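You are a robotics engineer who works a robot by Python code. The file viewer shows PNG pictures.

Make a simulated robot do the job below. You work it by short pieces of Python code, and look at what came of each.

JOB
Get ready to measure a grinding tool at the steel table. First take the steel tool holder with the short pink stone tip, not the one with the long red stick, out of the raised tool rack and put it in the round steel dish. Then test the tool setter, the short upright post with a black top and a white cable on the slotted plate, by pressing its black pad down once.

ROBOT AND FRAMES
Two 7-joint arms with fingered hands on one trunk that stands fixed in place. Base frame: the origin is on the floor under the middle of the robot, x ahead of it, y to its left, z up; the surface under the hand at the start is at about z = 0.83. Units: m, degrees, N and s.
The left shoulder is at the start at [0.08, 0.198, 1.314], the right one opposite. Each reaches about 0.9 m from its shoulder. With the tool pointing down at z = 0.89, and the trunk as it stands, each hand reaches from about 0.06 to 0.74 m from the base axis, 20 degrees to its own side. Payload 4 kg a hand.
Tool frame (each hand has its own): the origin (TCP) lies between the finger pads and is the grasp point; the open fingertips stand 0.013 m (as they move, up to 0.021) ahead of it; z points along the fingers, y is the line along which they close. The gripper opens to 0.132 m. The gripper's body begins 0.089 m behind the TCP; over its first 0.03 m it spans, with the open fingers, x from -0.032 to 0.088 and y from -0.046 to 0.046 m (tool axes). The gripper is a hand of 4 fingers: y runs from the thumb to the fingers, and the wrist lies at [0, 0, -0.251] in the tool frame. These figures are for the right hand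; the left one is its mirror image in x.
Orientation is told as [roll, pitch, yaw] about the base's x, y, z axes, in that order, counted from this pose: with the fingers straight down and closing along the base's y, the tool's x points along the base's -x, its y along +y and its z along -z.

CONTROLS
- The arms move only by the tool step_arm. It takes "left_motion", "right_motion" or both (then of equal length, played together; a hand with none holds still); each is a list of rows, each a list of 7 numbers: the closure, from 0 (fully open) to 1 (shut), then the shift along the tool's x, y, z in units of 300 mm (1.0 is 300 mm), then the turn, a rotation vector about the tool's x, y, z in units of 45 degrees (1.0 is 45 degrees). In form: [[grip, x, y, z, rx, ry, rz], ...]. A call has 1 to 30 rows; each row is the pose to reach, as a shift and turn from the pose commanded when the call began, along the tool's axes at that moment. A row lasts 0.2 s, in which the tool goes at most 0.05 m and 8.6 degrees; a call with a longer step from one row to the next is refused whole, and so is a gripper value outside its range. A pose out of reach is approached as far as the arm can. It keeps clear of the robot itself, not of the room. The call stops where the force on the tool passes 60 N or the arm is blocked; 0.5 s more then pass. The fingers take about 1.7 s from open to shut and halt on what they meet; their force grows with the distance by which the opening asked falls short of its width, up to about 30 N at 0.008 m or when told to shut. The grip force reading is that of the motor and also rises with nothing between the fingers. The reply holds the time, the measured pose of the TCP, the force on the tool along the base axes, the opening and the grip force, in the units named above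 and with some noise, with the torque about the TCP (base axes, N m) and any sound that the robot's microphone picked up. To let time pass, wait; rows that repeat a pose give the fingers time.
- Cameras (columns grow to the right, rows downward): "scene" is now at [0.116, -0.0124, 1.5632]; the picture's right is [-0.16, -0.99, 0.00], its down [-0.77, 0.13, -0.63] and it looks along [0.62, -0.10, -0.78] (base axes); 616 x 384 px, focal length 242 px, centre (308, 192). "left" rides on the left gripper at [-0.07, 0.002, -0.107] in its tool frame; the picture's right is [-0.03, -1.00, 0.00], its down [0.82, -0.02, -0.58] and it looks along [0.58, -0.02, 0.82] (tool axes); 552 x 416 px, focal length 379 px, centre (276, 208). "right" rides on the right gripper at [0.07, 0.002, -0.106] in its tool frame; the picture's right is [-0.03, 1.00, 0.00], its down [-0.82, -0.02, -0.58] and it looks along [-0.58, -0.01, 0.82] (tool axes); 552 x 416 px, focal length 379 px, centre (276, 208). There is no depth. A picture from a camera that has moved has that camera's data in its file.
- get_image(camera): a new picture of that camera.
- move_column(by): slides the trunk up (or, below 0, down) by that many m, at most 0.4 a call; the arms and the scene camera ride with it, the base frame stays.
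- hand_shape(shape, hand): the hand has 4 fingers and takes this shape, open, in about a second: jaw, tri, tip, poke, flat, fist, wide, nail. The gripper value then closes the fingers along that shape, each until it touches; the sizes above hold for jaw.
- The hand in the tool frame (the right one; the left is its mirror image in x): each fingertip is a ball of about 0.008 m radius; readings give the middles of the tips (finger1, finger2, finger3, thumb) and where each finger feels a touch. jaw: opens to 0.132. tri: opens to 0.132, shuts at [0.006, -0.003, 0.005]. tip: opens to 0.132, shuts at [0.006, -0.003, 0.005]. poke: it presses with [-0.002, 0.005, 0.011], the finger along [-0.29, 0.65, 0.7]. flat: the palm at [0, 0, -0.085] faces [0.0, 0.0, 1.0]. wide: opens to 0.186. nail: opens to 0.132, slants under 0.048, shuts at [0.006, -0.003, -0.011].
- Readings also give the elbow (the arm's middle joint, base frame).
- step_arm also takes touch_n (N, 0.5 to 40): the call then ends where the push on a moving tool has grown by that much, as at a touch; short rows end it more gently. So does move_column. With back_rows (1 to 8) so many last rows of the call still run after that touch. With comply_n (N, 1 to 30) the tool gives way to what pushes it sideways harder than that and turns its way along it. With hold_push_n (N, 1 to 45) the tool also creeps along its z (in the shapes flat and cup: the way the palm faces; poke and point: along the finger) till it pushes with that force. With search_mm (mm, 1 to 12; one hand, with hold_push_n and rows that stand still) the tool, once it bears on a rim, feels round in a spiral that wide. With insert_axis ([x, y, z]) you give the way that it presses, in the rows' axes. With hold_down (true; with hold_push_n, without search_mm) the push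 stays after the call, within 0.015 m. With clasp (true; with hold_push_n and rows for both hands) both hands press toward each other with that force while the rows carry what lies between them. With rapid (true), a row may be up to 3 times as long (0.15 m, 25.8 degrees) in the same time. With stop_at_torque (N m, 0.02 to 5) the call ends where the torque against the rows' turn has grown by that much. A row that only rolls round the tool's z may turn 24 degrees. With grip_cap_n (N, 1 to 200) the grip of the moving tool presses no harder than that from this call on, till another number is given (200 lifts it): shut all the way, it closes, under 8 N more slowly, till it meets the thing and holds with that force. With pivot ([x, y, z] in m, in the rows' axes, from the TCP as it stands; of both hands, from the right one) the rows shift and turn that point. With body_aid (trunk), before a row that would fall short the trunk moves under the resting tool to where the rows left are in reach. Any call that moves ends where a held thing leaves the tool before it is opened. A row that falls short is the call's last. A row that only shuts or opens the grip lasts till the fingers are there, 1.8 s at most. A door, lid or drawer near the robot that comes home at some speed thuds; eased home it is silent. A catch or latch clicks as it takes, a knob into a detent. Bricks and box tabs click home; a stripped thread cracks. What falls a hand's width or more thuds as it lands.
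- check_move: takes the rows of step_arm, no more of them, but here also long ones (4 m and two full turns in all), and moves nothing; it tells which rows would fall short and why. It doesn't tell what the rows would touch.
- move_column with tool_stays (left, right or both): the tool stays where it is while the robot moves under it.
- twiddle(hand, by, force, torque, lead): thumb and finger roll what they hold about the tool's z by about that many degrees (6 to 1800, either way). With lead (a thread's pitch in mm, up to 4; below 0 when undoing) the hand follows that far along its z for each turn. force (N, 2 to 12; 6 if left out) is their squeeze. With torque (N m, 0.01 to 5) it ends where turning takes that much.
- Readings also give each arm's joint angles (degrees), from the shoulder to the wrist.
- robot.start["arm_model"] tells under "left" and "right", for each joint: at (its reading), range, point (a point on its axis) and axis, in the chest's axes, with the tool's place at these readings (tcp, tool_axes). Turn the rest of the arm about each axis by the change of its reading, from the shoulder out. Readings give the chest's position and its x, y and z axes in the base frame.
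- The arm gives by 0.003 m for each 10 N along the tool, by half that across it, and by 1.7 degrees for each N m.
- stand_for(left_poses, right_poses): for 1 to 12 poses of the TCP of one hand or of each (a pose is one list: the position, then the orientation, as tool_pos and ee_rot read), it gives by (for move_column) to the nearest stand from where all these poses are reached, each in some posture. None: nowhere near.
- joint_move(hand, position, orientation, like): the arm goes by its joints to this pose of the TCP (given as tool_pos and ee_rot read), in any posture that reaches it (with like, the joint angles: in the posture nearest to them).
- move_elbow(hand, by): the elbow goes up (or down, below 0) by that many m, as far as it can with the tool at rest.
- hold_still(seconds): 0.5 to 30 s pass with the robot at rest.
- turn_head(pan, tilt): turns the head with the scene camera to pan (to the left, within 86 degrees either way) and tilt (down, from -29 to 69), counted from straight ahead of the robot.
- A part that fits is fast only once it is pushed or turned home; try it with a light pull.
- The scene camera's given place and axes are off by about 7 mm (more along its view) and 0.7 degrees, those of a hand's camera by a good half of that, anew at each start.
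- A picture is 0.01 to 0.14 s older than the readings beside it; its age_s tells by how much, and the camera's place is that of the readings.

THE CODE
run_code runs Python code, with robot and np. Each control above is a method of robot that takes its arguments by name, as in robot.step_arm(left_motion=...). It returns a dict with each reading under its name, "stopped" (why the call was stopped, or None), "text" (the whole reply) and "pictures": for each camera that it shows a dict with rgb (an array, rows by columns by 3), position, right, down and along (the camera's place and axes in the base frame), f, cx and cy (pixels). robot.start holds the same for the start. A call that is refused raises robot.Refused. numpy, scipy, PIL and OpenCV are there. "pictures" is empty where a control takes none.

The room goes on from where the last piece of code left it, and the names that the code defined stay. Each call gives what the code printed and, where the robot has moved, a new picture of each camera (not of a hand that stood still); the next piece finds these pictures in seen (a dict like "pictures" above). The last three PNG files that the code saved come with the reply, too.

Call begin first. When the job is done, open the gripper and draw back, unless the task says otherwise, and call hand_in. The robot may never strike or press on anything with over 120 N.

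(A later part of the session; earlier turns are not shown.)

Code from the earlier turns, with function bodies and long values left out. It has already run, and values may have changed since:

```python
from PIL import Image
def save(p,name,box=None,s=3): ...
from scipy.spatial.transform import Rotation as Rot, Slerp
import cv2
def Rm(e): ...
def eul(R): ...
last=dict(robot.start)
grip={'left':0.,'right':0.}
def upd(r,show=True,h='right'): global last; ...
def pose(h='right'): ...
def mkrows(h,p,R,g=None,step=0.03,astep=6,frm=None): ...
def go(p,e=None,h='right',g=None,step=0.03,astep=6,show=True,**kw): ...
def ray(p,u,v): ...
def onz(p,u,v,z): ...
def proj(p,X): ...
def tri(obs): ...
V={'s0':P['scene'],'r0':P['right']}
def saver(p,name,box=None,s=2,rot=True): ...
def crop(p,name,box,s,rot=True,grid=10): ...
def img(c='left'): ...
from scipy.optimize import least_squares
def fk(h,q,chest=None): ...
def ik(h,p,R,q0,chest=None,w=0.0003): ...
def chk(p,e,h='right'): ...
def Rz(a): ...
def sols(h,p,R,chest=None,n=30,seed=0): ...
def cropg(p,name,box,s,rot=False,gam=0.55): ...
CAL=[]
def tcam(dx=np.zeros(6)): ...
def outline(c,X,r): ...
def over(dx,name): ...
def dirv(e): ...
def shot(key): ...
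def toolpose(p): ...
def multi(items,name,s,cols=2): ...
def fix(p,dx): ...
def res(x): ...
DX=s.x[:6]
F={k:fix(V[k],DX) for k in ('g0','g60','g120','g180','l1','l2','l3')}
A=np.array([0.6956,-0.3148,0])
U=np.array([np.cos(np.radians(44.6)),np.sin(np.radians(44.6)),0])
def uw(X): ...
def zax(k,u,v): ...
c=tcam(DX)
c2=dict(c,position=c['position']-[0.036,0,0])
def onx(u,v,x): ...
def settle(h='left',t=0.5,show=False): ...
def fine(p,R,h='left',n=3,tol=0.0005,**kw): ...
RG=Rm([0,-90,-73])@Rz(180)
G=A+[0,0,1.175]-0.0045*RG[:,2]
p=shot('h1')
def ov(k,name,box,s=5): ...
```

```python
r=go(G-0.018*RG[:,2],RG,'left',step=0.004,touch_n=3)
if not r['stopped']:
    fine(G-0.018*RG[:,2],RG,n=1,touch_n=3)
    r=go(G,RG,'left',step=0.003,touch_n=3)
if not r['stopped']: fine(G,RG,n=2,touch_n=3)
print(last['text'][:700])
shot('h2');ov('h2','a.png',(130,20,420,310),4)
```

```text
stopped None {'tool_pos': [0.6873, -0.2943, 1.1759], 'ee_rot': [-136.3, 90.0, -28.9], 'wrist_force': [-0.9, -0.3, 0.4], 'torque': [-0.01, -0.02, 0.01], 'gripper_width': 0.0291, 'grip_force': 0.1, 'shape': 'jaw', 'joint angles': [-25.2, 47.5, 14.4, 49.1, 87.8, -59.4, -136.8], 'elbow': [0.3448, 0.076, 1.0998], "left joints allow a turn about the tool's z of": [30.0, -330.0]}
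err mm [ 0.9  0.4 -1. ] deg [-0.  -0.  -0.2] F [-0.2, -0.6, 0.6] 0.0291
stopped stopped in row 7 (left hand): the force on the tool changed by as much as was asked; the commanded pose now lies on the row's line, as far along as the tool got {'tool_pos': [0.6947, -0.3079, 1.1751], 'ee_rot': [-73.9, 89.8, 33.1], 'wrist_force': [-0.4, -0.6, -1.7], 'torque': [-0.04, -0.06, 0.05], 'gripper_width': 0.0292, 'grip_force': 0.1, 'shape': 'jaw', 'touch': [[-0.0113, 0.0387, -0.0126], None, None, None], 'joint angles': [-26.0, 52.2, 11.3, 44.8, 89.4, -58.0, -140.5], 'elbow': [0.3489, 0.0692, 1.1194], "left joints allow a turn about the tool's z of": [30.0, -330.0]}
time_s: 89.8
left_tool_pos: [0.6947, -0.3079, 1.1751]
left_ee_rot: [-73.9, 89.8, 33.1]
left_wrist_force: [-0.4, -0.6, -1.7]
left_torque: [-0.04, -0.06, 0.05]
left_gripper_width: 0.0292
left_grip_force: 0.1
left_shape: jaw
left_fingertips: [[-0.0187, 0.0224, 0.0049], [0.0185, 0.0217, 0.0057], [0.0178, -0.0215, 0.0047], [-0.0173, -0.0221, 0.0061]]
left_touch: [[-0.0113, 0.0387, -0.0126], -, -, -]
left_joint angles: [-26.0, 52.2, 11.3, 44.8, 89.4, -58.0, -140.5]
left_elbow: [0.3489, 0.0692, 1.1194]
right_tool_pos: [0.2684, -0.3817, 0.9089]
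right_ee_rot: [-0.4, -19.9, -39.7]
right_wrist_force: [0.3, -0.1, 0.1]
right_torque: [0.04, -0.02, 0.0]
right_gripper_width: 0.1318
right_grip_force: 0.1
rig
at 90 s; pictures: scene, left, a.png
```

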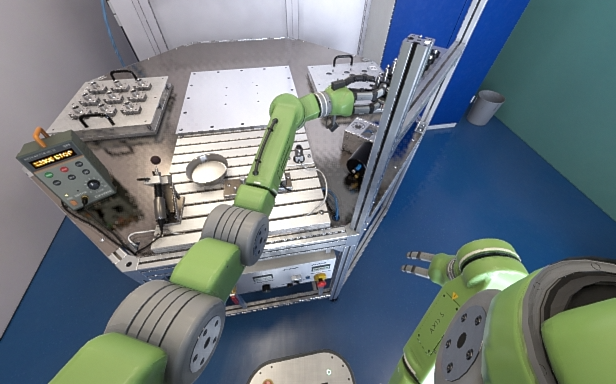

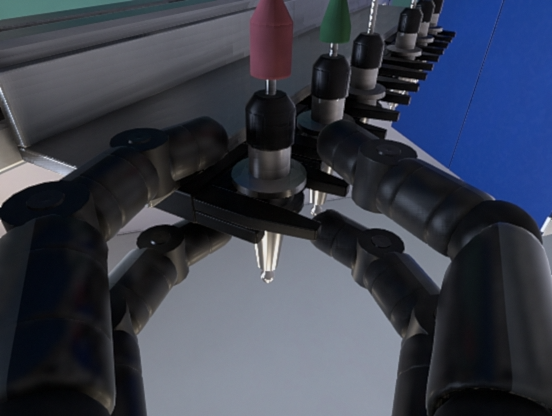

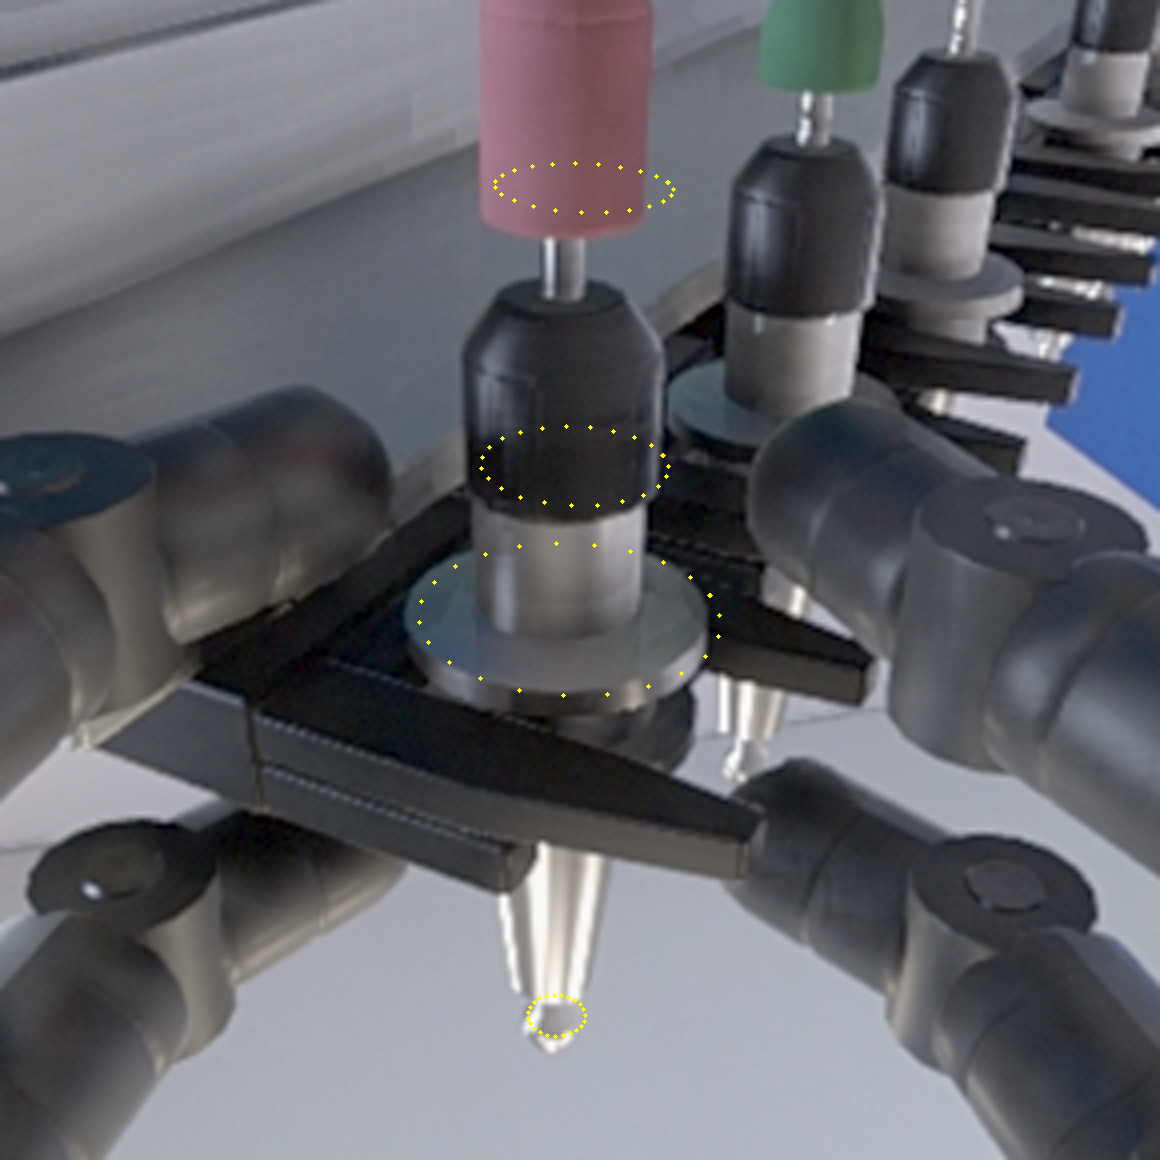

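```python
r=settle(show=True)
p=fix(V['h2'],DX);t,R=toolpose(V['h2']);print(t,pose('left')[0])
for sx,sy in((-1,1),(-1,-1),(1,1),(1,-1)):
    uv=proj(tcam(DX),[0.018*sx,0.022*sy,0.005]);print(sx,sy,uv,(uv+.5-[130,20])*4)
F['h2']=p
X,e=tri([(F['h2'],267.7,276.5),(F['h1'],268.7,221.3),(F['g180'],263.7,170.8),(F['g0'],276.2,21.8)]);print('knob',X,e,R.T@(X-t))
X,e=tri([(F['h2'],267.7,276.5),(F['h1'],268.7,221.3),(F['g180'],263.7,170.8)]);print('knob',X,e,R.T@(X-t))
# lower flange bottom face centre
X,e=tri([(F['h2'],130+557/4-.5,20+620/4-.5),(F['h1'],160+446/4-.5,518/4-.5),(F['g180'],265.5,90.5)]);print('flange',X,e,R.T@(X-t))
```

```text
stopped None {'tool_pos': [0.6946, -0.308, 1.1752], 'ee_rot': [-90.0, 89.7, 17.1], 'wrist_force': [0.3, -1.0, -2.9], 'mean force': [0.13, -0.4, -2.71], 'torque': [0.02, -0.1, 0.03], 'gripper_width': 0.0292, 'grip_force': 0.1, 'shape': 'jaw', 'touch': [[-0.0112, 0.0381, -0.0129], None, None, None], 'joint angles': [-26.1, 52.1, 11.3, 44.8, 89.3, -57.9, -140.6], 'elbow': [0.348, 0.0656, 1.1171]}
[ 0.6944 -0.3105  1.1735] [ 0.6946 -0.308   1.1752]
-1 1 [205.9233 135.2827] [305.693  463.1308]
-1 -1 [340.6066 139.1954] [844.4265 478.7815]
1 1 [212.4896 223.2197] [331.9586 814.8786]
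1 -1 [327.8799 225.724 ] [793.5194 824.8962]
knob [ 0.6954 -0.3132  1.217 ] [array([ 1.5, -0.4]), array([0. , 0.1]), array([0.3, 0.1]), array([1.7, 0. ])] [ 0.0435 -0.0002  0.0029]
knob [ 0.695  -0.3129  1.2167] [array([ 0.9, -0.2]), array([-0.5,  0.1]), array([-0.2, -0.1])] [0.0432 0.     0.0025]
flange [ 0.6945 -0.3128  1.1678] [array([ 1.9, -0.3]), array([-1.1,  0.4]), array([-0.3, -0.2])] [-0.0057  0.0006  0.0022]
at 91 s; pictures: scene
```

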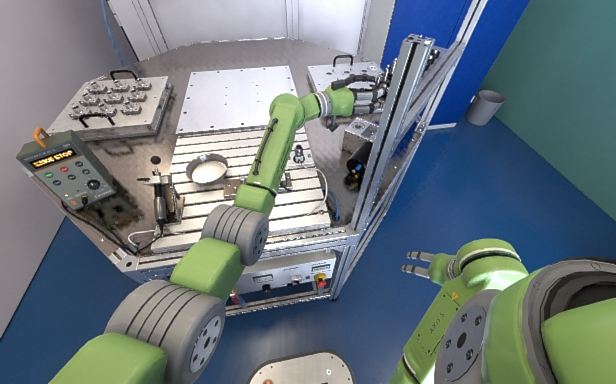

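```python
def rel(d,g=None,h='left',n=1,rv=(0,0,0),show=True,**kw):
    # d, rv in base axes, from the commanded pose
    R=pose(h)[1]
    if g is not None: grip[h]=g
    dt=R.T@np.array(d,float);rt=R.T@np.array(rv,float)
    rows=[[float(grip[h]),*map(float,dt*i/n/0.3),*map(float,rt*i/n/45)] for i in range(1,n+1)]
    return upd(robot.step_arm(**{h+'_motion':rows},**kw),show,h)
rel(-0.0015*RG[:,2]+[0,0,-0.0007],show=False)
settle(show=True)
rel([0,0,0],g=1.0,grip_cap_n=3,show=False)
r=settle(t=1.5,show=True);print(r['left_fingertips'])
shot('h3');cropg(V['h3'],'a.png',(130,20,420,310),4)
```

```text
stopped None {'tool_pos': [0.694, -0.3064, 1.1758], 'ee_rot': [-77.9, 89.9, 29.0], 'wrist_force': [0.7, 0.4, -0.9], 'mean force': [0.18, -0.79, -0.94], 'torque': [-0.01, -0.02, 0.04], 'gripper_width': 0.0292, 'grip_force': 0.1, 'shape': 'jaw', 'touch': [[-0.0114, 0.0377, -0.0113], None, None, None], 'joint angles': [-26.0, 51.9, 11.5, 45.0, 89.3, -58.1, -140.4], 'elbow': [0.3483, 0.0687, 1.1166]}
stopped None {'tool_pos': [0.6924, -0.3071, 1.1742], 'ee_rot': [-76.5, 90.0, 30.4], 'wrist_force': [0.8, -0.6, 0.9], 'mean force': [0.16, -0.09, 0.31], 'torque': [0.0, -0.05, -0.02], 'gripper_width': 0.0095, 'grip_force': 3.2, 'shape': 'jaw', 'touch': [[-0.0187, 0.0089, 0.0067], [0.0181, 0.0044, 0.0066], [0.0183, -0.0071, 0.0049], [-0.0186, -0.0077, 0.0048]], 'joint angles': [-26.0, 51.8, 11.5, 45.1, 89.3, -58.2, -140.2], 'elbow': [0.3483, 0.0687, 1.1166]}
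[[-0.0181, 0.0142, 0.0047], [0.0178, 0.0104, 0.0049], [0.0179, -0.0137, 0.0049], [-0.0186, -0.0141, 0.0055]]
at 95 s; pictures: scene, left, a.png
```

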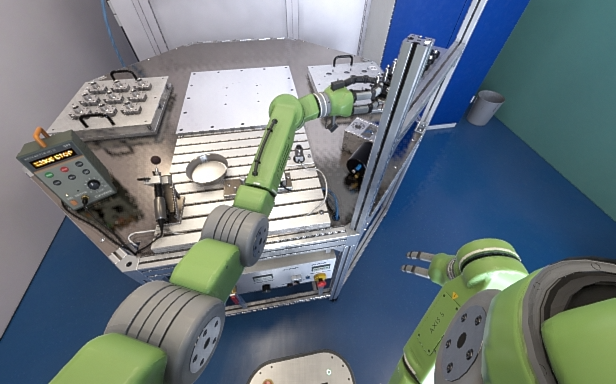

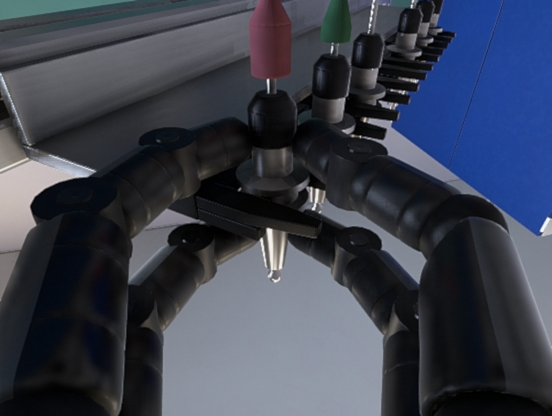

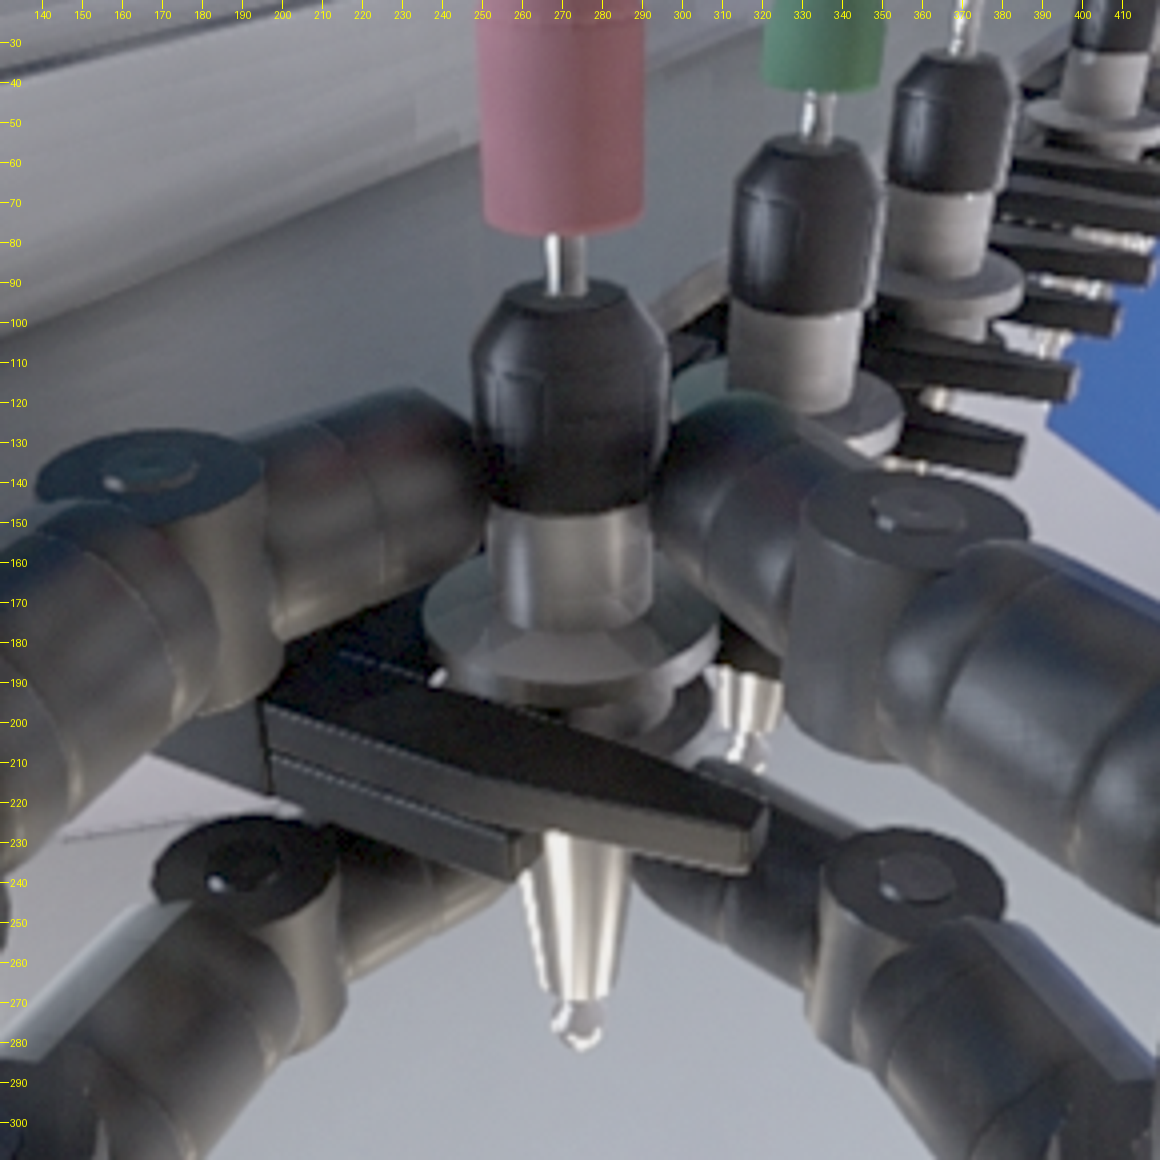

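```python
rel([0,0,0],g=1.0,grip_cap_n=15,show=False)
r=settle(t=1.0,show=True);print(r['left_fingertips'])
for i in range(2):
    r=rel(0.004*U,n=2,touch_n=10,show=False);print(r['stopped'])
    r=settle(show=True)
    if r['stopped']:break
shot('h4');cropg(V['h4'],'a.png',(130,20,420,310),4)
```

```text
stopped None {'tool_pos': [0.6925, -0.3071, 1.1743], 'ee_rot': [-37.2, 90.0, 69.7], 'wrist_force': [0.0, 0.4, 0.9], 'mean force': [0.47, 0.05, 0.64], 'torque': [0.02, -0.02, -0.01], 'gripper_width': 0.0093, 'grip_force': 10.1, 'shape': 'jaw', 'touch': [[-0.0193, 0.0082, 0.0057], [0.0177, 0.0051, 0.0056], [0.0179, -0.0076, 0.0044], [-0.0182, -0.0067, 0.0043]], 'joint angles': [-26.0, 51.8, 11.5, 45.1, 89.3, -58.2, -140.2], 'elbow': [0.3483, 0.0687, 1.1166]}
[[-0.0183, 0.0139, 0.0049], [0.018, 0.0104, 0.0046], [0.0176, -0.0128, 0.0035], [-0.0197, -0.0122, 0.0062]]
None
stopped None {'tool_pos': [0.6958, -0.3043, 1.1742], 'ee_rot': [-94.4, 89.9, 12.4], 'wrist_force': [-0.2, -1.4, 2.3], 'mean force': [-0.29, -0.88, 2.87], 'torque': [-0.01, -0.03, -0.01], 'gripper_width': 0.0089, 'grip_force': 14.7, 'shape': 'jaw', 'touch': [[-0.019, 0.0073, 0.0053], [0.0187, 0.006, 0.006], [0.0177, -0.0065, 0.004], [-0.0179, -0.0065, 0.0054]], 'joint angles': [-25.7, 52.2, 11.2, 44.7, 89.8, -58.4, -140.7], 'elbow': [0.3503, 0.0687, 1.1129]}
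None
stopped None {'tool_pos': [0.6984, -0.3005, 1.1746], 'ee_rot': [-86.6, 89.9, 20.2], 'wrist_force': [-1.3, -1.0, 2.3], 'mean force': [-0.9, -0.97, 2.72], 'torque': [0.03, -0.04, 0.01], 'gripper_width': 0.0088, 'grip_force': 15.0, 'shape': 'jaw', 'touch': [[-0.0188, 0.0088, 0.0051], [0.0181, 0.0058, 0.0054], [0.0186, -0.0072, 0.0037], [-0.0182, -0.0075, 0.005]], 'joint angles': [-25.3, 52.7, 10.9, 44.3, 90.3, -58.7, -141.1], 'elbow': [0.3509, 0.0679, 1.1176]}
at 100 s; pictures: scene, left, a.png
```

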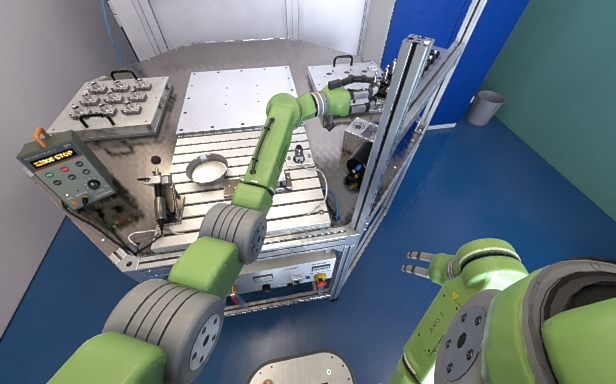

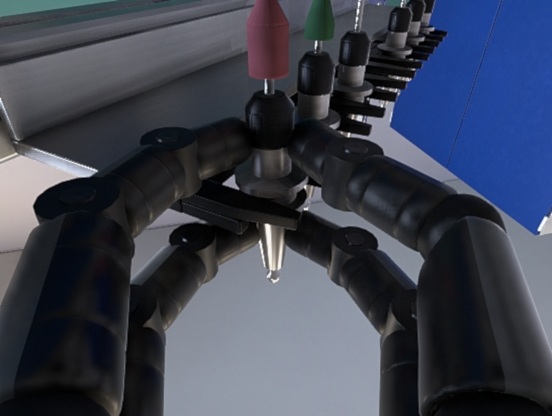

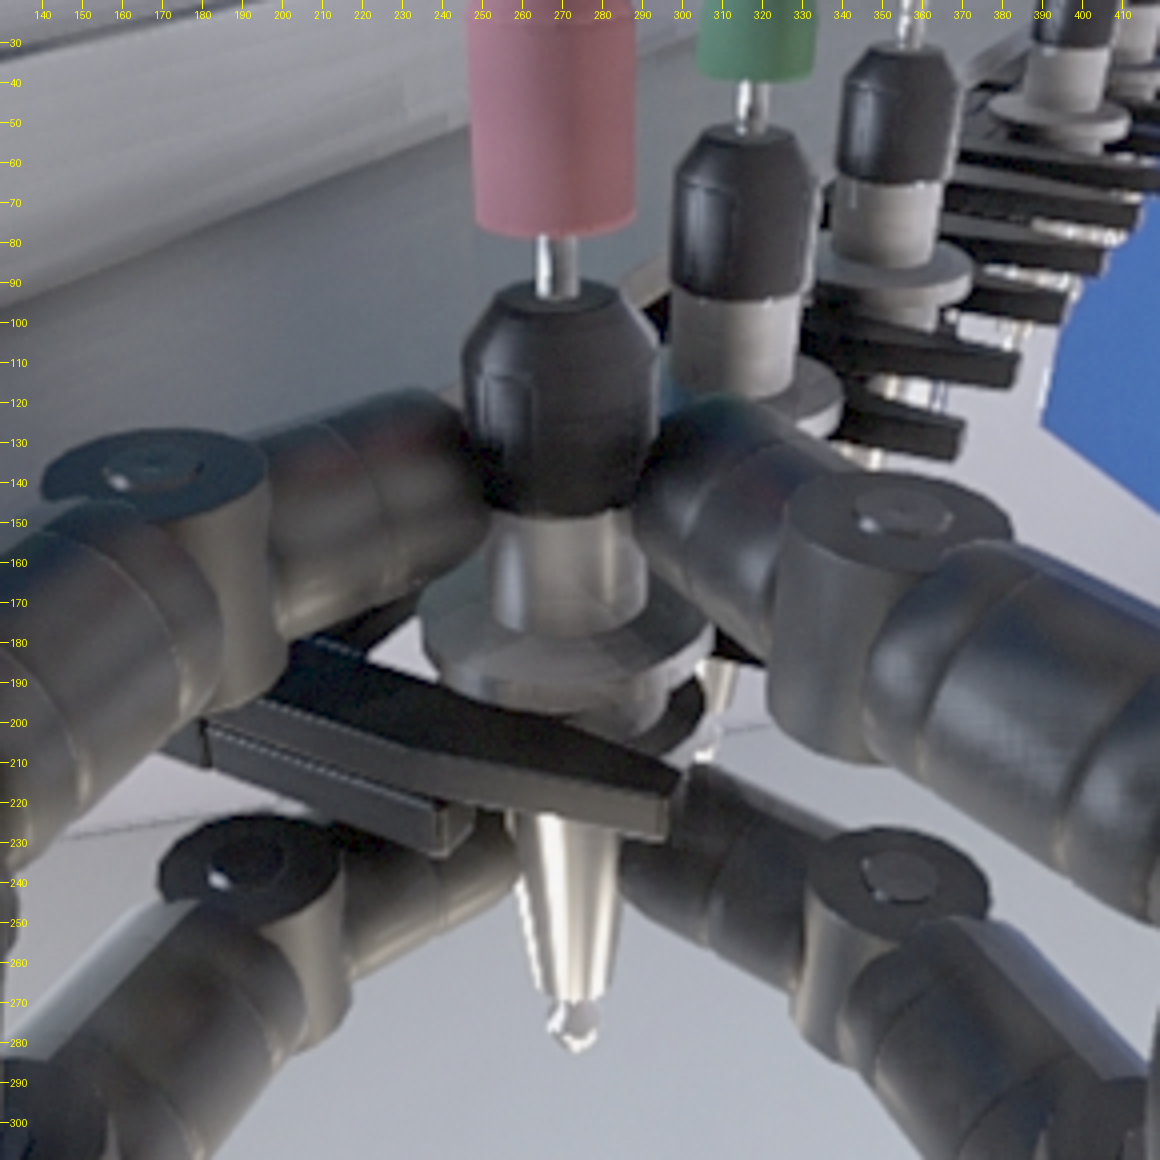

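```python
r=rel(0.006*U+[0,0,0.0007],n=3,touch_n=8,show=False);print(r['stopped']);settle(show=True)
if not r['stopped']:
    r=rel(0.016*U,n=6,touch_n=8,show=False);print(r['stopped']);settle(show=True)
if not r['stopped']:
    r=rel(0.028*U,n=8,touch_n=8,show=False);print(r['stopped']);settle(show=True)
print(uw(pose('left')[0]))
```

```text
None
stopped None {'tool_pos': [0.7035, -0.2961, 1.1756], 'ee_rot': [-21.5, 90.0, 85.5], 'wrist_force': [-1.0, -0.7, 0.7], 'mean force': [-0.39, -0.08, 1.28], 'torque': [0.0, -0.01, -0.01], 'gripper_width': 0.0092, 'grip_force': 10.7, 'shape': 'jaw', 'touch': [[-0.0186, 0.0087, 0.0049], [0.018, 0.0055, 0.0059], [0.0187, -0.0065, 0.0043], [-0.0174, -0.0071, 0.0051]], 'joint angles': [-24.7, 53.4, 10.4, 43.7, 91.0, -59.3, -141.4], 'elbow': [0.3536, 0.0718, 1.118]}
None
stopped None {'tool_pos': [0.7152, -0.285, 1.1741], 'ee_rot': [30.0, 90.1, 136.9], 'wrist_force': [0.2, 0.0, -0.2], 'mean force': [0.11, 0.44, 0.03], 'torque': [0.01, 0.04, 0.02], 'gripper_width': 0.0092, 'grip_force': 10.5, 'shape': 'jaw', 'touch': [[-0.0188, 0.0088, 0.0055], [0.018, 0.0044, 0.0055], [0.0181, -0.0065, 0.0042], [-0.0192, -0.0069, 0.0053]], 'joint angles': [-23.3, 55.7, 8.8, 41.5, 93.2, -60.4, -143.3], 'elbow': [0.3604, 0.0765, 1.1257]}
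None
stopped None {'tool_pos': [0.7359, -0.266, 1.174], 'ee_rot': [11.4, 90.0, 118.3], 'wrist_force': [-0.2, 0.2, 0.0], 'mean force': [-0.05, 0.04, 0.26], 'torque': [0.04, -0.03, 0.03], 'gripper_width': 0.0093, 'grip_force': 10.6, 'shape': 'jaw', 'touch': [[-0.0191, 0.0084, 0.0055], [0.0175, 0.0051, 0.0047], [0.0179, -0.007, 0.0051], [-0.018, -0.0067, 0.0048]], 'joint angles': [-20.9, 61.1, 4.9, 36.5, 97.4, -62.4, -147.6], 'elbow': [0.3733, 0.0854, 1.1451]}
[ 0.063  -0.0065  1.174 ]
at 106 s; pictures: scene, left
```

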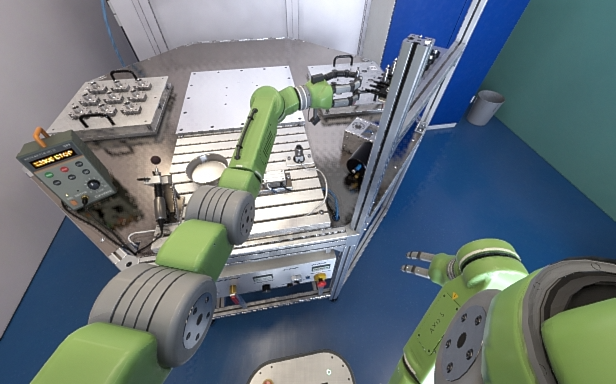

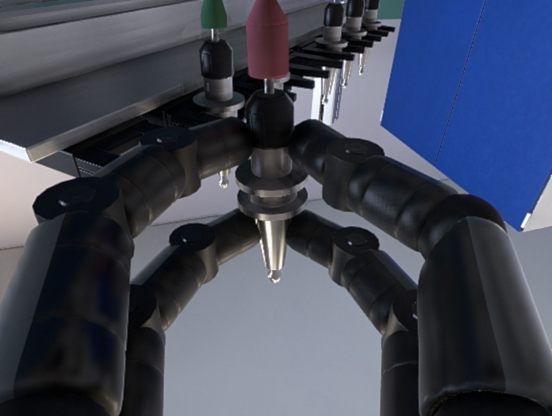

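```python
p,R=np.array([0.73,-0.12,1.175]),Rm([0,-90,-62])@Rz(180)
if chk(p,R,'left'): go(p,R,'left',step=0.015,astep=4)
for a in (120,60,0):
    R=Rm([0,-90,-62])@Rz(a)
    if not chk(p,R,'left'):break
    go(p,R,'left',astep=6,show=(a==0))
p,R=np.array([0.78,0.10,1.15]),Rm([0,-60,-20])
if chk(p,R,'left'): go(p,R,'left',step=0.015,astep=4)
shot('d1')
```

```text
every row is in reach
stopped None {'tool_pos': [0.7284, -0.12, 1.1753], 'ee_rot': [64.6, 89.5, -177.5], 'wrist_force': [0.8, 0.1, 0.1], 'torque': [-0.01, -0.04, -0.01], 'gripper_width': 0.0093, 'grip_force': 10.3, 'shape': 'jaw', 'touch': [[-0.0191, 0.0074, 0.0052], [0.0173, 0.0045, 0.0062], [0.0181, -0.0076, 0.0036], [-0.018, -0.0067, 0.0048]], 'joint angles': [-10.2, 34.0, 22.1, 63.6, 87.1, -67.6, -125.1], 'elbow': [0.3299, 0.1536, 1.0581], "left joints allow a turn about the tool's z of": [50.0, -320.0]}
every row is in reach
every row is in reach
every row is in reach
stopped None {'tool_pos': [0.7301, -0.1219, 1.175], 'ee_rot': [-11.7, -89.8, -50.4], 'wrist_force': [0.5, -0.5, -0.7], 'torque': [0.03, -0.02, 0.01], 'gripper_width': 0.0093, 'grip_force': 10.6, 'shape': 'jaw', 'touch': [[-0.0193, 0.0079, 0.0049], [0.0184, 0.005, 0.0049], [0.0184, -0.0062, 0.0037], [-0.019, -0.0068, 0.0055]], 'joint angles': [-10.3, 24.9, 49.5, 36.7, 91.6, -64.4, 43.7], 'elbow': [0.3172, 0.1525, 1.1014], "left joints allow a turn about the tool's z of": [220.0, -140.0]}
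every row is in reach
stopped None {'tool_pos': [0.7807, 0.1012, 1.1497], 'ee_rot': [-0.3, -60.5, -19.9], 'wrist_force': [0.1, 0.3, -0.4], 'torque': [-0.01, -0.01, 0.0], 'gripper_width': 0.0092, 'grip_force': 15.3, 'shape': 'jaw', 'touch': [[-0.0184, 0.0083, 0.0049], [0.0183, 0.0053, 0.0051], [0.0175, -0.0071, 0.0052], [-0.0177, -0.0071, 0.0051]], 'joint angles': [-2.4, 17.5, 73.6, 31.3, 38.3, -75.6, 94.7], 'elbow': [0.2982, 0.1886, 1.141], "left joints allow a turn about the tool's z of": [270.0, -80.0]}
at 121 s; pictures: scene, left
```

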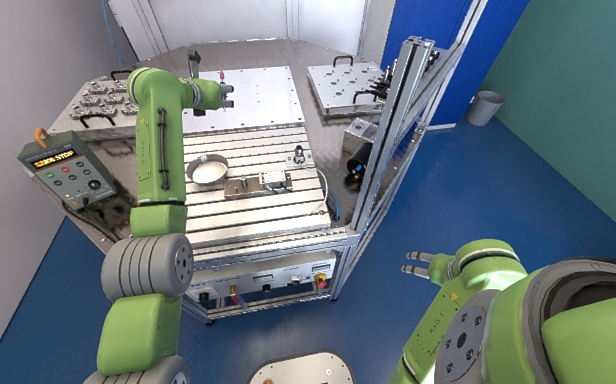

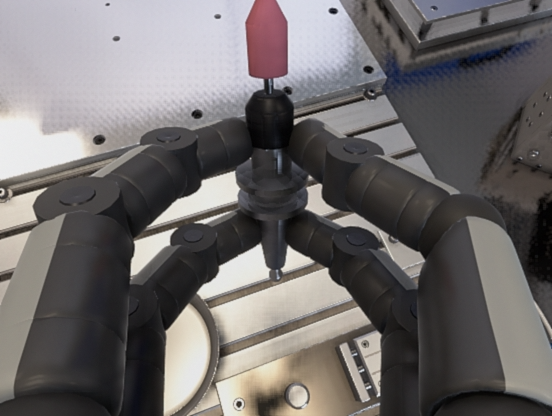

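```python
V['s6']=seen['scene']
p,R=np.array([0.80,0.255,1.09]),Rm([0,-38,0])
if chk(p,R,'left'): go(p,R,'left',step=0.015,astep=4)
shot('d2')
cropg(V['l1'],'a.png',(90,265,260,416),6,False,1.0)
cropg(V['d2'],'b.png',(0,0,552,416),2,False,0.8)
```

```text
every row is in reach
stopped None {'tool_pos': [0.7989, 0.255, 1.0886], 'ee_rot': [0.3, -37.6, -0.2], 'wrist_force': [0.2, -0.1, -0.8], 'torque': [0.01, 0.01, -0.01], 'gripper_width': 0.0092, 'grip_force': 14.6, 'shape': 'jaw', 'touch': [[-0.0198, 0.0082, 0.0043], [0.0178, 0.0049, 0.0045], [0.0175, -0.0064, 0.0051], [-0.018, -0.0068, 0.0051]], 'joint angles': [5.8, 41.8, 56.1, 16.8, 30.7, -91.9, 112.0], 'elbow': [0.354, 0.2271, 1.1924], "left joints allow a turn about the tool's z of": [290.0, -60.0]}
at 125 s; pictures: scene, left, a.png, b.png
```

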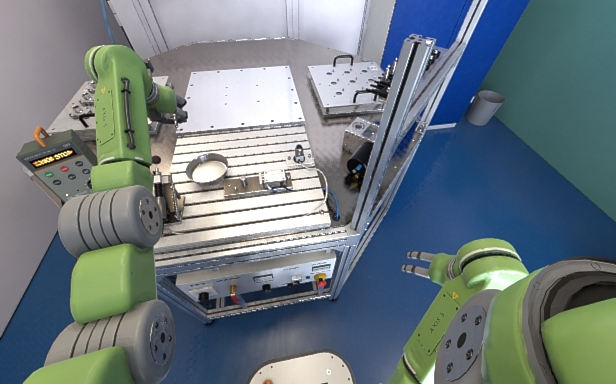

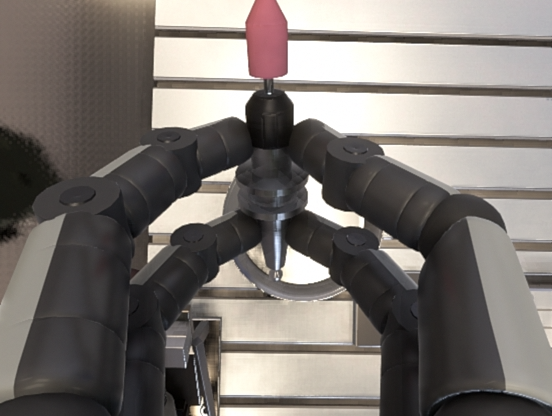

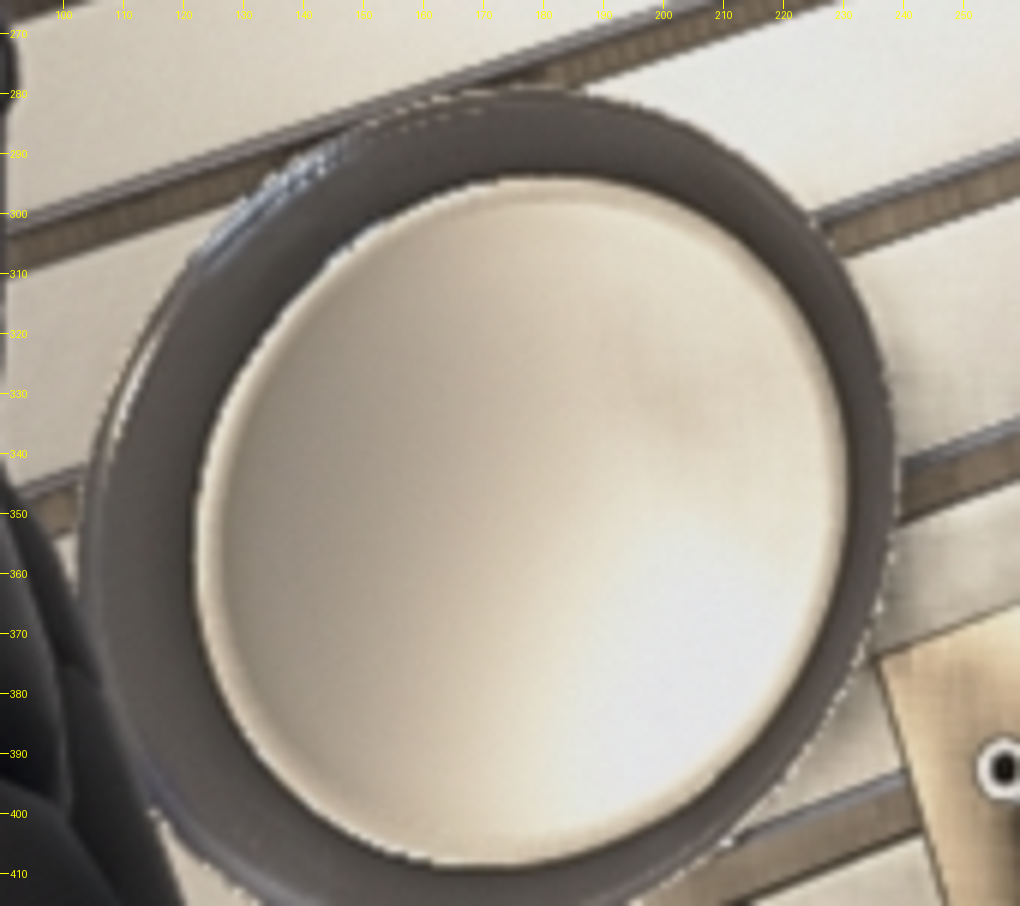

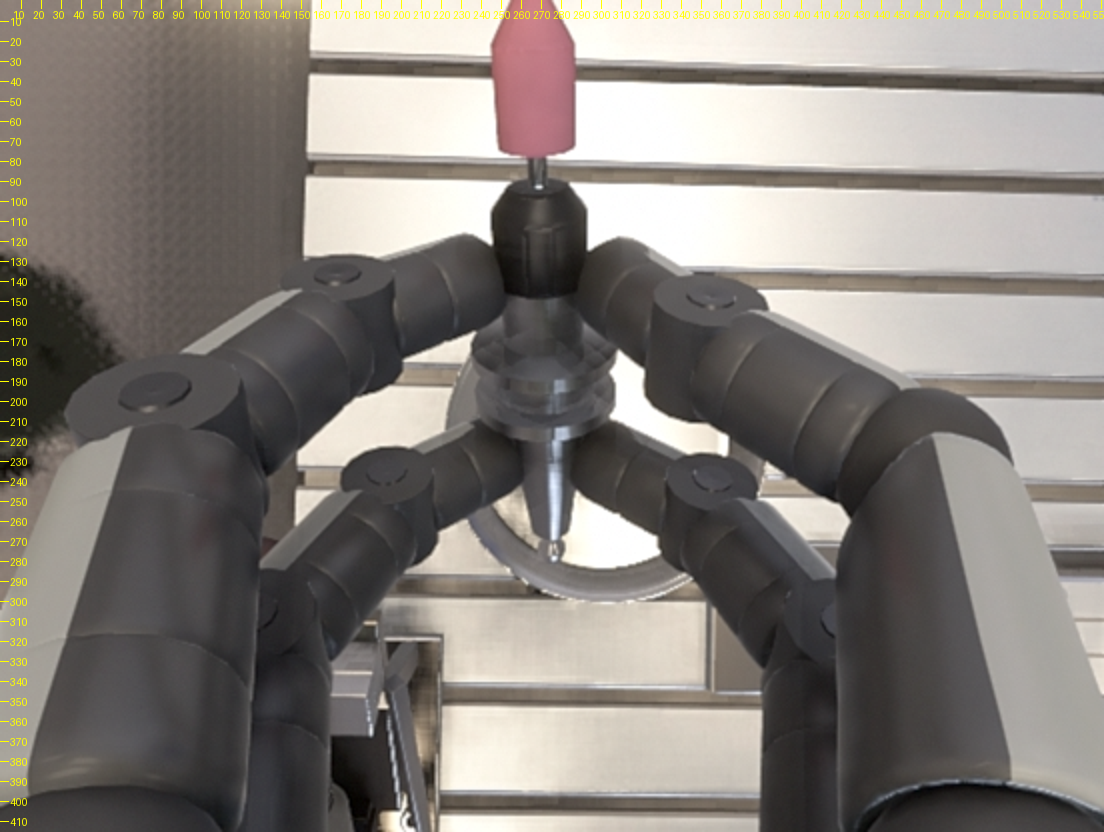

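```python
F['d2']=fix(V['d2'],DX);F['d1']=fix(V['d1'],DX)
rim=[(F['l1'],u,v) for u,v in[(178,278.7),(102.7,358),(239,345),(225,301),(121.5,308.5),(211,405),(123,408)]]+[(F['d2'],u,v) for u,v in[(223,212),(305,300),(382,228),(250,278)]]+[(V['r5'],u,v) for u,v in[(352,247),(456,236.5),(398,260),(425,226.3),(380,230)]]+[(F['d1'],219,345)]
def fitc(obs,x0):
    f=lambda x:[np.linalg.norm(onz(p,u,v,x[2])[:2]-x[:2])-x[3] for p,u,v in obs]
    s=least_squares(f,x0,x_scale=0.01);return s.x,(s.fun*1000).round(1)
print('rim',fitc(rim,[0.82,0.25,0.857,0.075]))
fl=[(F['l1'],u,v) for u,v in[(180,293.7),(122,355),(230.7,345),(170,409),(140,311),(215,389)]]+[(F['d2'],305,284),(F['d2'],250,253),(F['d2'],362,222)]+[(V['r5'],398,240),(V['r5'],430,231),(V['r5'],372,238)]
print('floor',fitc(fl,[0.82,0.25,0.83,0.06]))
print('grinder clamp corner',tri([(F['d2'],185,367),(V['s5'],167,194)]))
print('wheel',tri([(V['s5'],162.5,170),(V['s6'],155,160),(V['s2'],166,175)]))
print('plate corner',tri([(F['d2'],355,344),(V['s5'],227,204)]))
```

```text
rim (array([0.7943, 0.2221, 0.8733, 0.0743]), array([ 1. , -2.3, -0.1,  0.7, -1.9, -0.3, -2. , -0.3, -3.6, -2.1, -3.9,
       -5.3,  5.2,  5.8,  3.4,  4.3,  1.3]))
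floor (array([0.7949, 0.2224, 0.8429, 0.0622]), array([ 1.7, -0.9,  1.1, -0.1,  1.9,  1.8, -0.4, -3.5, -0.5,  3.3,  1.9,
       -6.3]))
grinder clamp corner (array([0.6784, 0.335 , 0.9413]), [array([-33.3,  13.1]), array([ 8.3, -1.2])])
wheel (array([0.76  , 0.3781, 0.9744]), [array([-0.4, -0.3]), array([ 0.5, -0.1]), array([-0.1,  0.4])])
plate corner (array([0.676 , 0.1798, 0.8579]), [array([-10.8,   4.7]), array([ 2.8, -1.6])])
at 125 s; pictures: none, as the robot has not moved
```

```python
def fitz(obs,z):
    f=lambda x:[np.linalg.norm(onz(p,u,v,z)[:2]-x[:2])-x[2] for p,u,v in obs]
    s=least_squares(f,[0.8,0.23,0.07],x_scale=0.01);return s.x
for z in (0.86,0.87,0.88): print(z,fitz(rim[:7],z),fitz(rim[7:11],z),onz(V['r5'],404,243,z),onz(V['s5'],210.3,176.3,z))
upd(robot.move_column(by=-0.08),h='left')
print(last['right_tool_pos'],last['chest position'])
p,R=np.array([0.80,0.23,1.0]),Rm([0,-32,0])
if chk(p,R,'left'): go(p,R,'left',step=0.015,astep=4)
shot('d3');F['d3']=fix(V['d3'],DX)
cropg(V['d3'],'b.png',(100,60,460,380),3,False,0.8)
```

```text
0.86 [0.7969 0.2229 0.0757] [0.7975 0.2212 0.0758] [0.815  0.2492 0.86  ] [0.8179 0.2599 0.86  ]
0.87 [0.7953 0.2212 0.074 ] [0.7973 0.2222 0.0737] [0.7908 0.2299 0.87  ] [0.8078 0.256  0.87  ]
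0.88 [0.7937 0.2194 0.0724] [0.7971 0.2232 0.0716] [0.7665 0.2106 0.88  ] [0.7977 0.2521 0.88  ]
stopped None {'tool_pos': [0.7996, 0.256, 1.0091], 'ee_rot': [0.4, -37.8, -0.2], 'wrist_force': [0.2, 0.1, 0.0], 'torque': [-0.02, 0.01, -0.01], 'gripper_width': 0.0098, 'grip_force': 15.2, 'shape': 'jaw', 'touch': [[-0.0188, 0.0081, 0.0048], [0.0174, 0.0043, 0.0045], [0.0175, -0.0071, 0.0041], [-0.018, -0.0064, 0.0049]], 'joint angles': [5.7, 41.6, 55.5, 17.8, 30.7, -92.0, 112.0], 'elbow': [0.3526, 0.2247, 1.111]}
[0.2681, -0.3791, 0.8306] [0.0035, 0.0001, 1.1839]
every row is in reach
stopped None {'tool_pos': [0.8004, 0.2284, 0.9999], 'ee_rot': [-0.1, -31.8, 0.1], 'wrist_force': [-0.5, -0.6, 0.2], 'torque': [-0.04, -0.01, 0.01], 'gripper_width': 0.0093, 'grip_force': 14.7, 'shape': 'jaw', 'touch': [[-0.0196, 0.008, 0.0055], [0.0179, 0.0048, 0.005], [0.018, -0.0072, 0.0038], [-0.0193, -0.0075, 0.0041]], 'joint angles': [3.1, 49.6, 47.6, 15.6, 31.2, -97.2, 116.7], 'elbow': [0.3705, 0.2115, 1.1319], "left joints allow a turn about the tool's z of": [290.0, -50.0]}
at 128 s; pictures: scene, right, left, b.png
```

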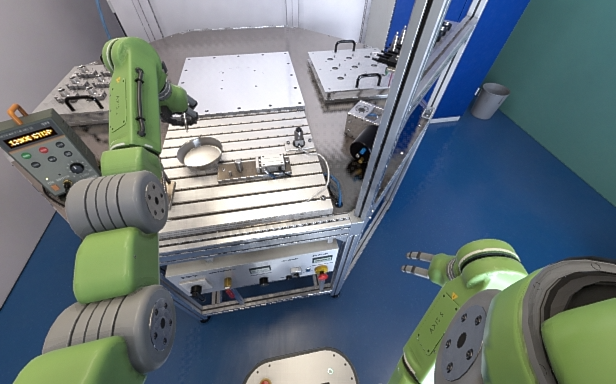

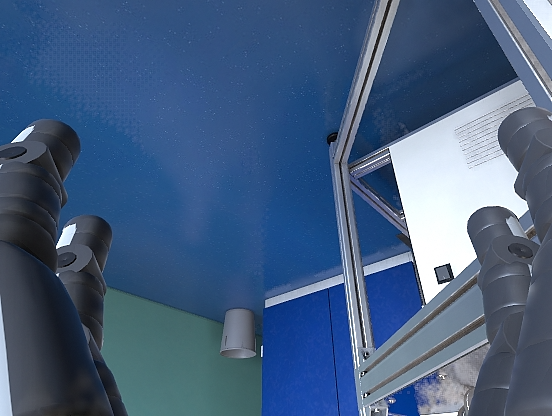

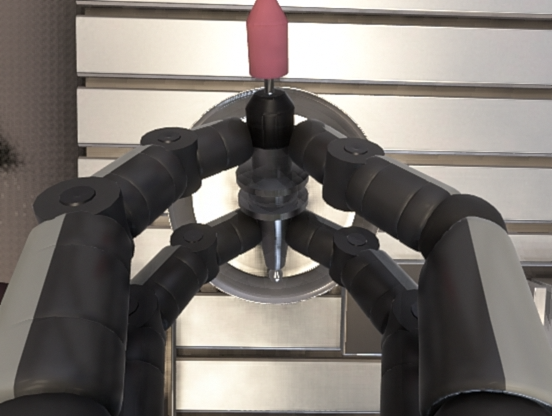

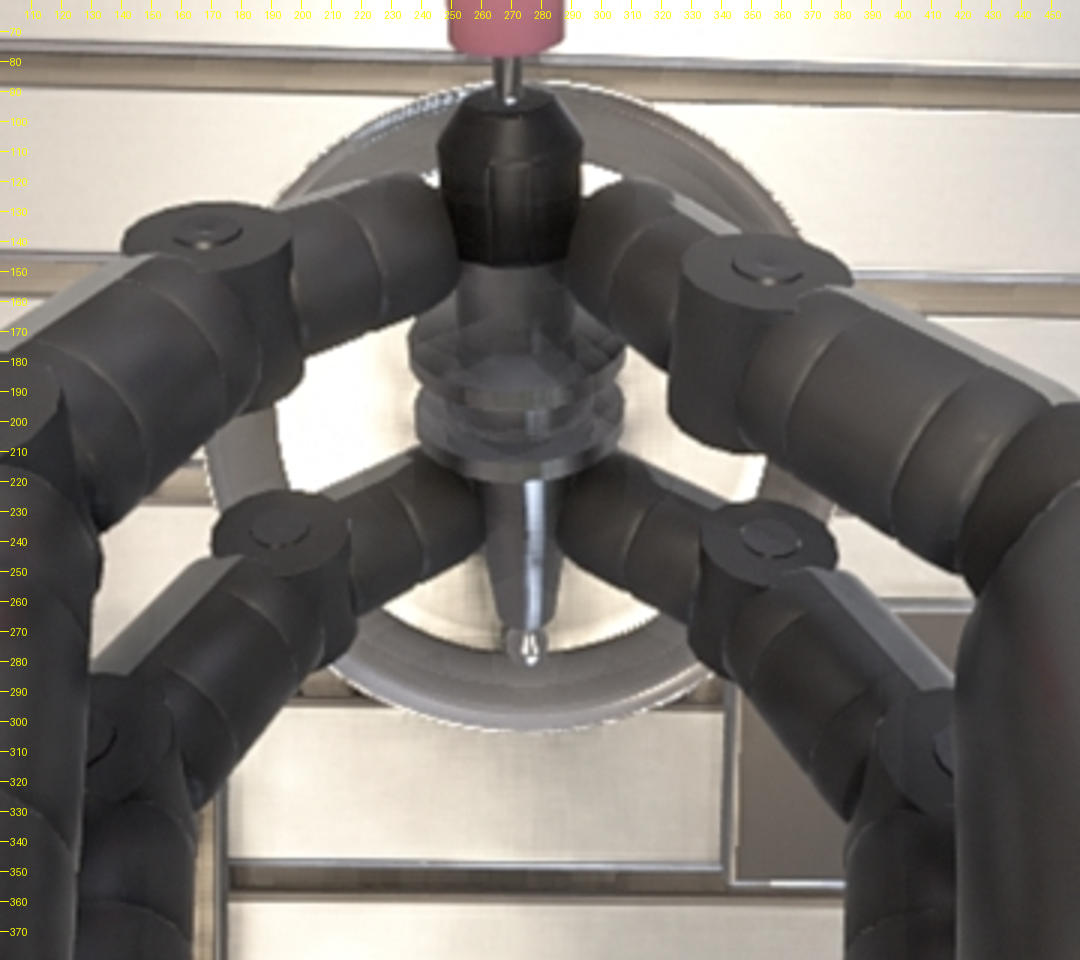

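```python
rim3=[(F['d3'],u,v) for u,v in[(275,86.5),(168,212),(275,303),(365,135),(200,118),(215,285),(335,286)]]
print('rim',fitc(rim[:11]+rim3,[0.8,0.22,0.868,0.075]))
fl3=[(F['d3'],u,v) for u,v in[(191,197),(354,215),(300,115),(245,272),(305,271)]]
print('floor',fitc(fl[:9]+fl3,[0.8,0.22,0.84,0.06]))
upd(robot.move_column(by=-0.075),h='left')
print(last['right_tool_pos'],last['chest position'])
for al in (16,18,20,22):
    print(al,end=' ');chk([0.788,0.222,0.855],[0,-al,2],'left')
```

```text
rim (array([0.795 , 0.2222, 0.8696, 0.0741]), array([ 1.5, -1.1,  0.2,  1. , -0.9,  0.4, -0.8,  0. , -2. , -0.6, -2.9,
       -0.4,  2.5,  1.2, -1.8,  0.6,  2.2,  0.7]))
floor (array([0.7954, 0.2224, 0.8415, 0.0629]), array([ 0.9, -1.3,  0.5, -0.3,  1.2,  1.5, -0.4, -3.9, -0.8,  2.4, -1.5,
       -0.9,  2. ,  0.5]))
stopped None {'tool_pos': [0.7983, 0.23, 0.9257], 'ee_rot': [-0.1, -31.9, 0.1], 'wrist_force': [-0.6, -0.4, -0.1], 'torque': [-0.01, 0.03, 0.0], 'gripper_width': 0.0092, 'grip_force': 14.9, 'shape': 'jaw', 'touch': [[-0.0183, 0.009, 0.0047], [0.0182, 0.0043, 0.0052], [0.018, -0.007, 0.0037], [-0.0182, -0.0073, 0.005]], 'joint angles': [3.2, 49.3, 47.2, 16.6, 31.4, -97.5, 116.9], 'elbow': [0.3693, 0.2137, 1.0531]}
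[0.2683, -0.3784, 0.756] [0.0023, -0.0009, 1.1088]
16 every row is in reach
18 every row is in reach
20 every row is in reach
22 every row is in reach
at 129 s; pictures: scene, right, left
```

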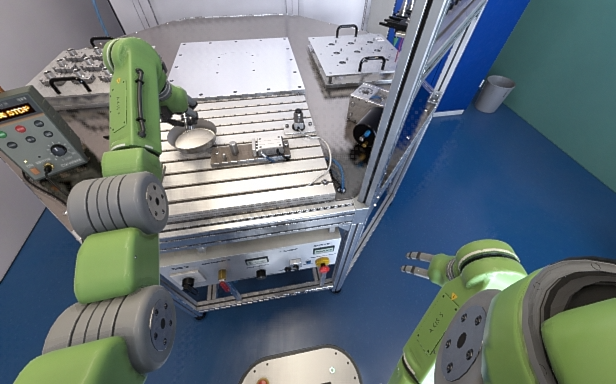

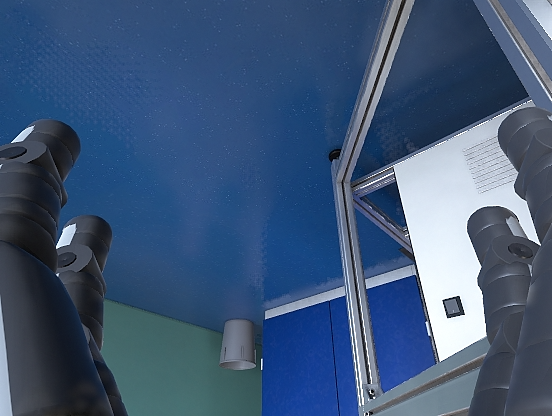

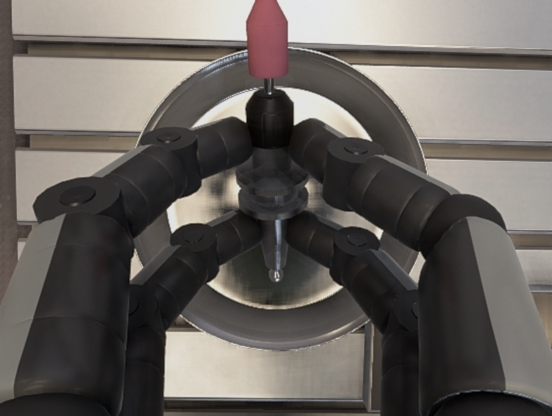

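```python
RP=Rm([0,-16,2])
p=np.array([0.786,0.222,0.89])
if chk(p,RP,'left'):
    go(p,RP,'left',step=0.008,astep=3);fine(p,RP,n=1)
    shot('d4')
    r=go([0.786,0.222,0.87],RP,'left',step=0.004,touch_n=2.5)
    if not r['stopped']:
        r=go([0.786,0.222,0.843],RP,'left',step=0.0012,touch_n=2)
    r=settle(show=True)
```

```text
every row is in reach
stopped None {'tool_pos': [0.7891, 0.2222, 0.8901], 'ee_rot': [-0.1, -16.1, 2.0], 'wrist_force': [-0.1, -0.4, -1.0], 'torque': [0.02, 0.05, -0.01], 'gripper_width': 0.0093, 'grip_force': 15.1, 'shape': 'jaw', 'touch': [[-0.0187, 0.0076, 0.0052], [0.0177, 0.0055, 0.0049], [0.0176, -0.0066, 0.0039], [-0.0185, -0.0072, 0.0051]], 'joint angles': [2.0, 75.6, 14.5, 12.5, 33.0, -104.5, 122.7], 'elbow': [0.4103, 0.21, 1.0987], "left joints allow a turn about the tool's z of": [300.0, -50.0]}
err mm [-1.6  1.1 -1.1] deg [-0.09 -0.1  -0.03] F [-0.2, 0.7, -0.7] 0.0093
stopped None {'tool_pos': [0.7848, 0.2198, 0.8694], 'ee_rot': [0.3, -15.6, 1.8], 'wrist_force': [-0.2, 0.1, -0.4], 'torque': [0.01, -0.04, 0.01], 'gripper_width': 0.0101, 'grip_force': 15.5, 'shape': 'jaw', 'touch': [[-0.0188, 0.0079, 0.0048], [0.0178, 0.0054, 0.0051], [0.0184, -0.0074, 0.0038], [-0.0171, -0.0073, 0.0044]], 'joint angles': [1.7, 72.5, 14.6, 15.3, 32.7, -105.0, 123.2], 'elbow': [0.4089, 0.2097, 1.0798], "left joints allow a turn about the tool's z of": [300.0, -50.0]}
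stopped stopped in row 9 (left hand): the force on the tool changed by as much as was asked; the commanded pose now lies on the row's line, as far along as the tool got {'tool_pos': [0.7852, 0.221, 0.8643], 'ee_rot': [0.3, -15.5, 1.8], 'wrist_force': [-0.6, 0.0, 0.5], 'torque': [0.03, 0.07, -0.03], 'gripper_width': 0.01, 'grip_force': 15.4, 'shape': 'jaw', 'touch': [[-0.0182, 0.0081, 0.0048], [0.018, 0.005, 0.0059], [0.0177, -0.0065, 0.0039], [-0.0183, -0.007, 0.0051]], 'joint angles': [1.8, 72.7, 13.8, 15.3, 32.3, -104.1, 122.7], 'elbow': [0.4098, 0.2071, 1.0818], "left joints allow a turn about the tool's z of": [290.0, -50.0]}
stopped None {'tool_pos': [0.786, 0.2208, 0.8647], 'ee_rot': [0.3, -16.0, 1.9], 'wrist_force': [0.7, -0.3, -0.2], 'mean force': [0.13, 0.28, 0.63], 'torque': [-0.01, 0.04, 0.03], 'gripper_width': 0.01, 'grip_force': 14.9, 'shape': 'jaw', 'touch': [[-0.0181, 0.0076, 0.0042], [0.0184, 0.0045, 0.0054], [0.0189, -0.0066, 0.0046], [-0.0187, -0.0072, 0.0043]], 'joint angles': [1.8, 71.8, 14.8, 15.6, 32.4, -104.1, 122.7], 'elbow': [0.4104, 0.2081, 1.0798]}
at 138 s; pictures: scene, left
```

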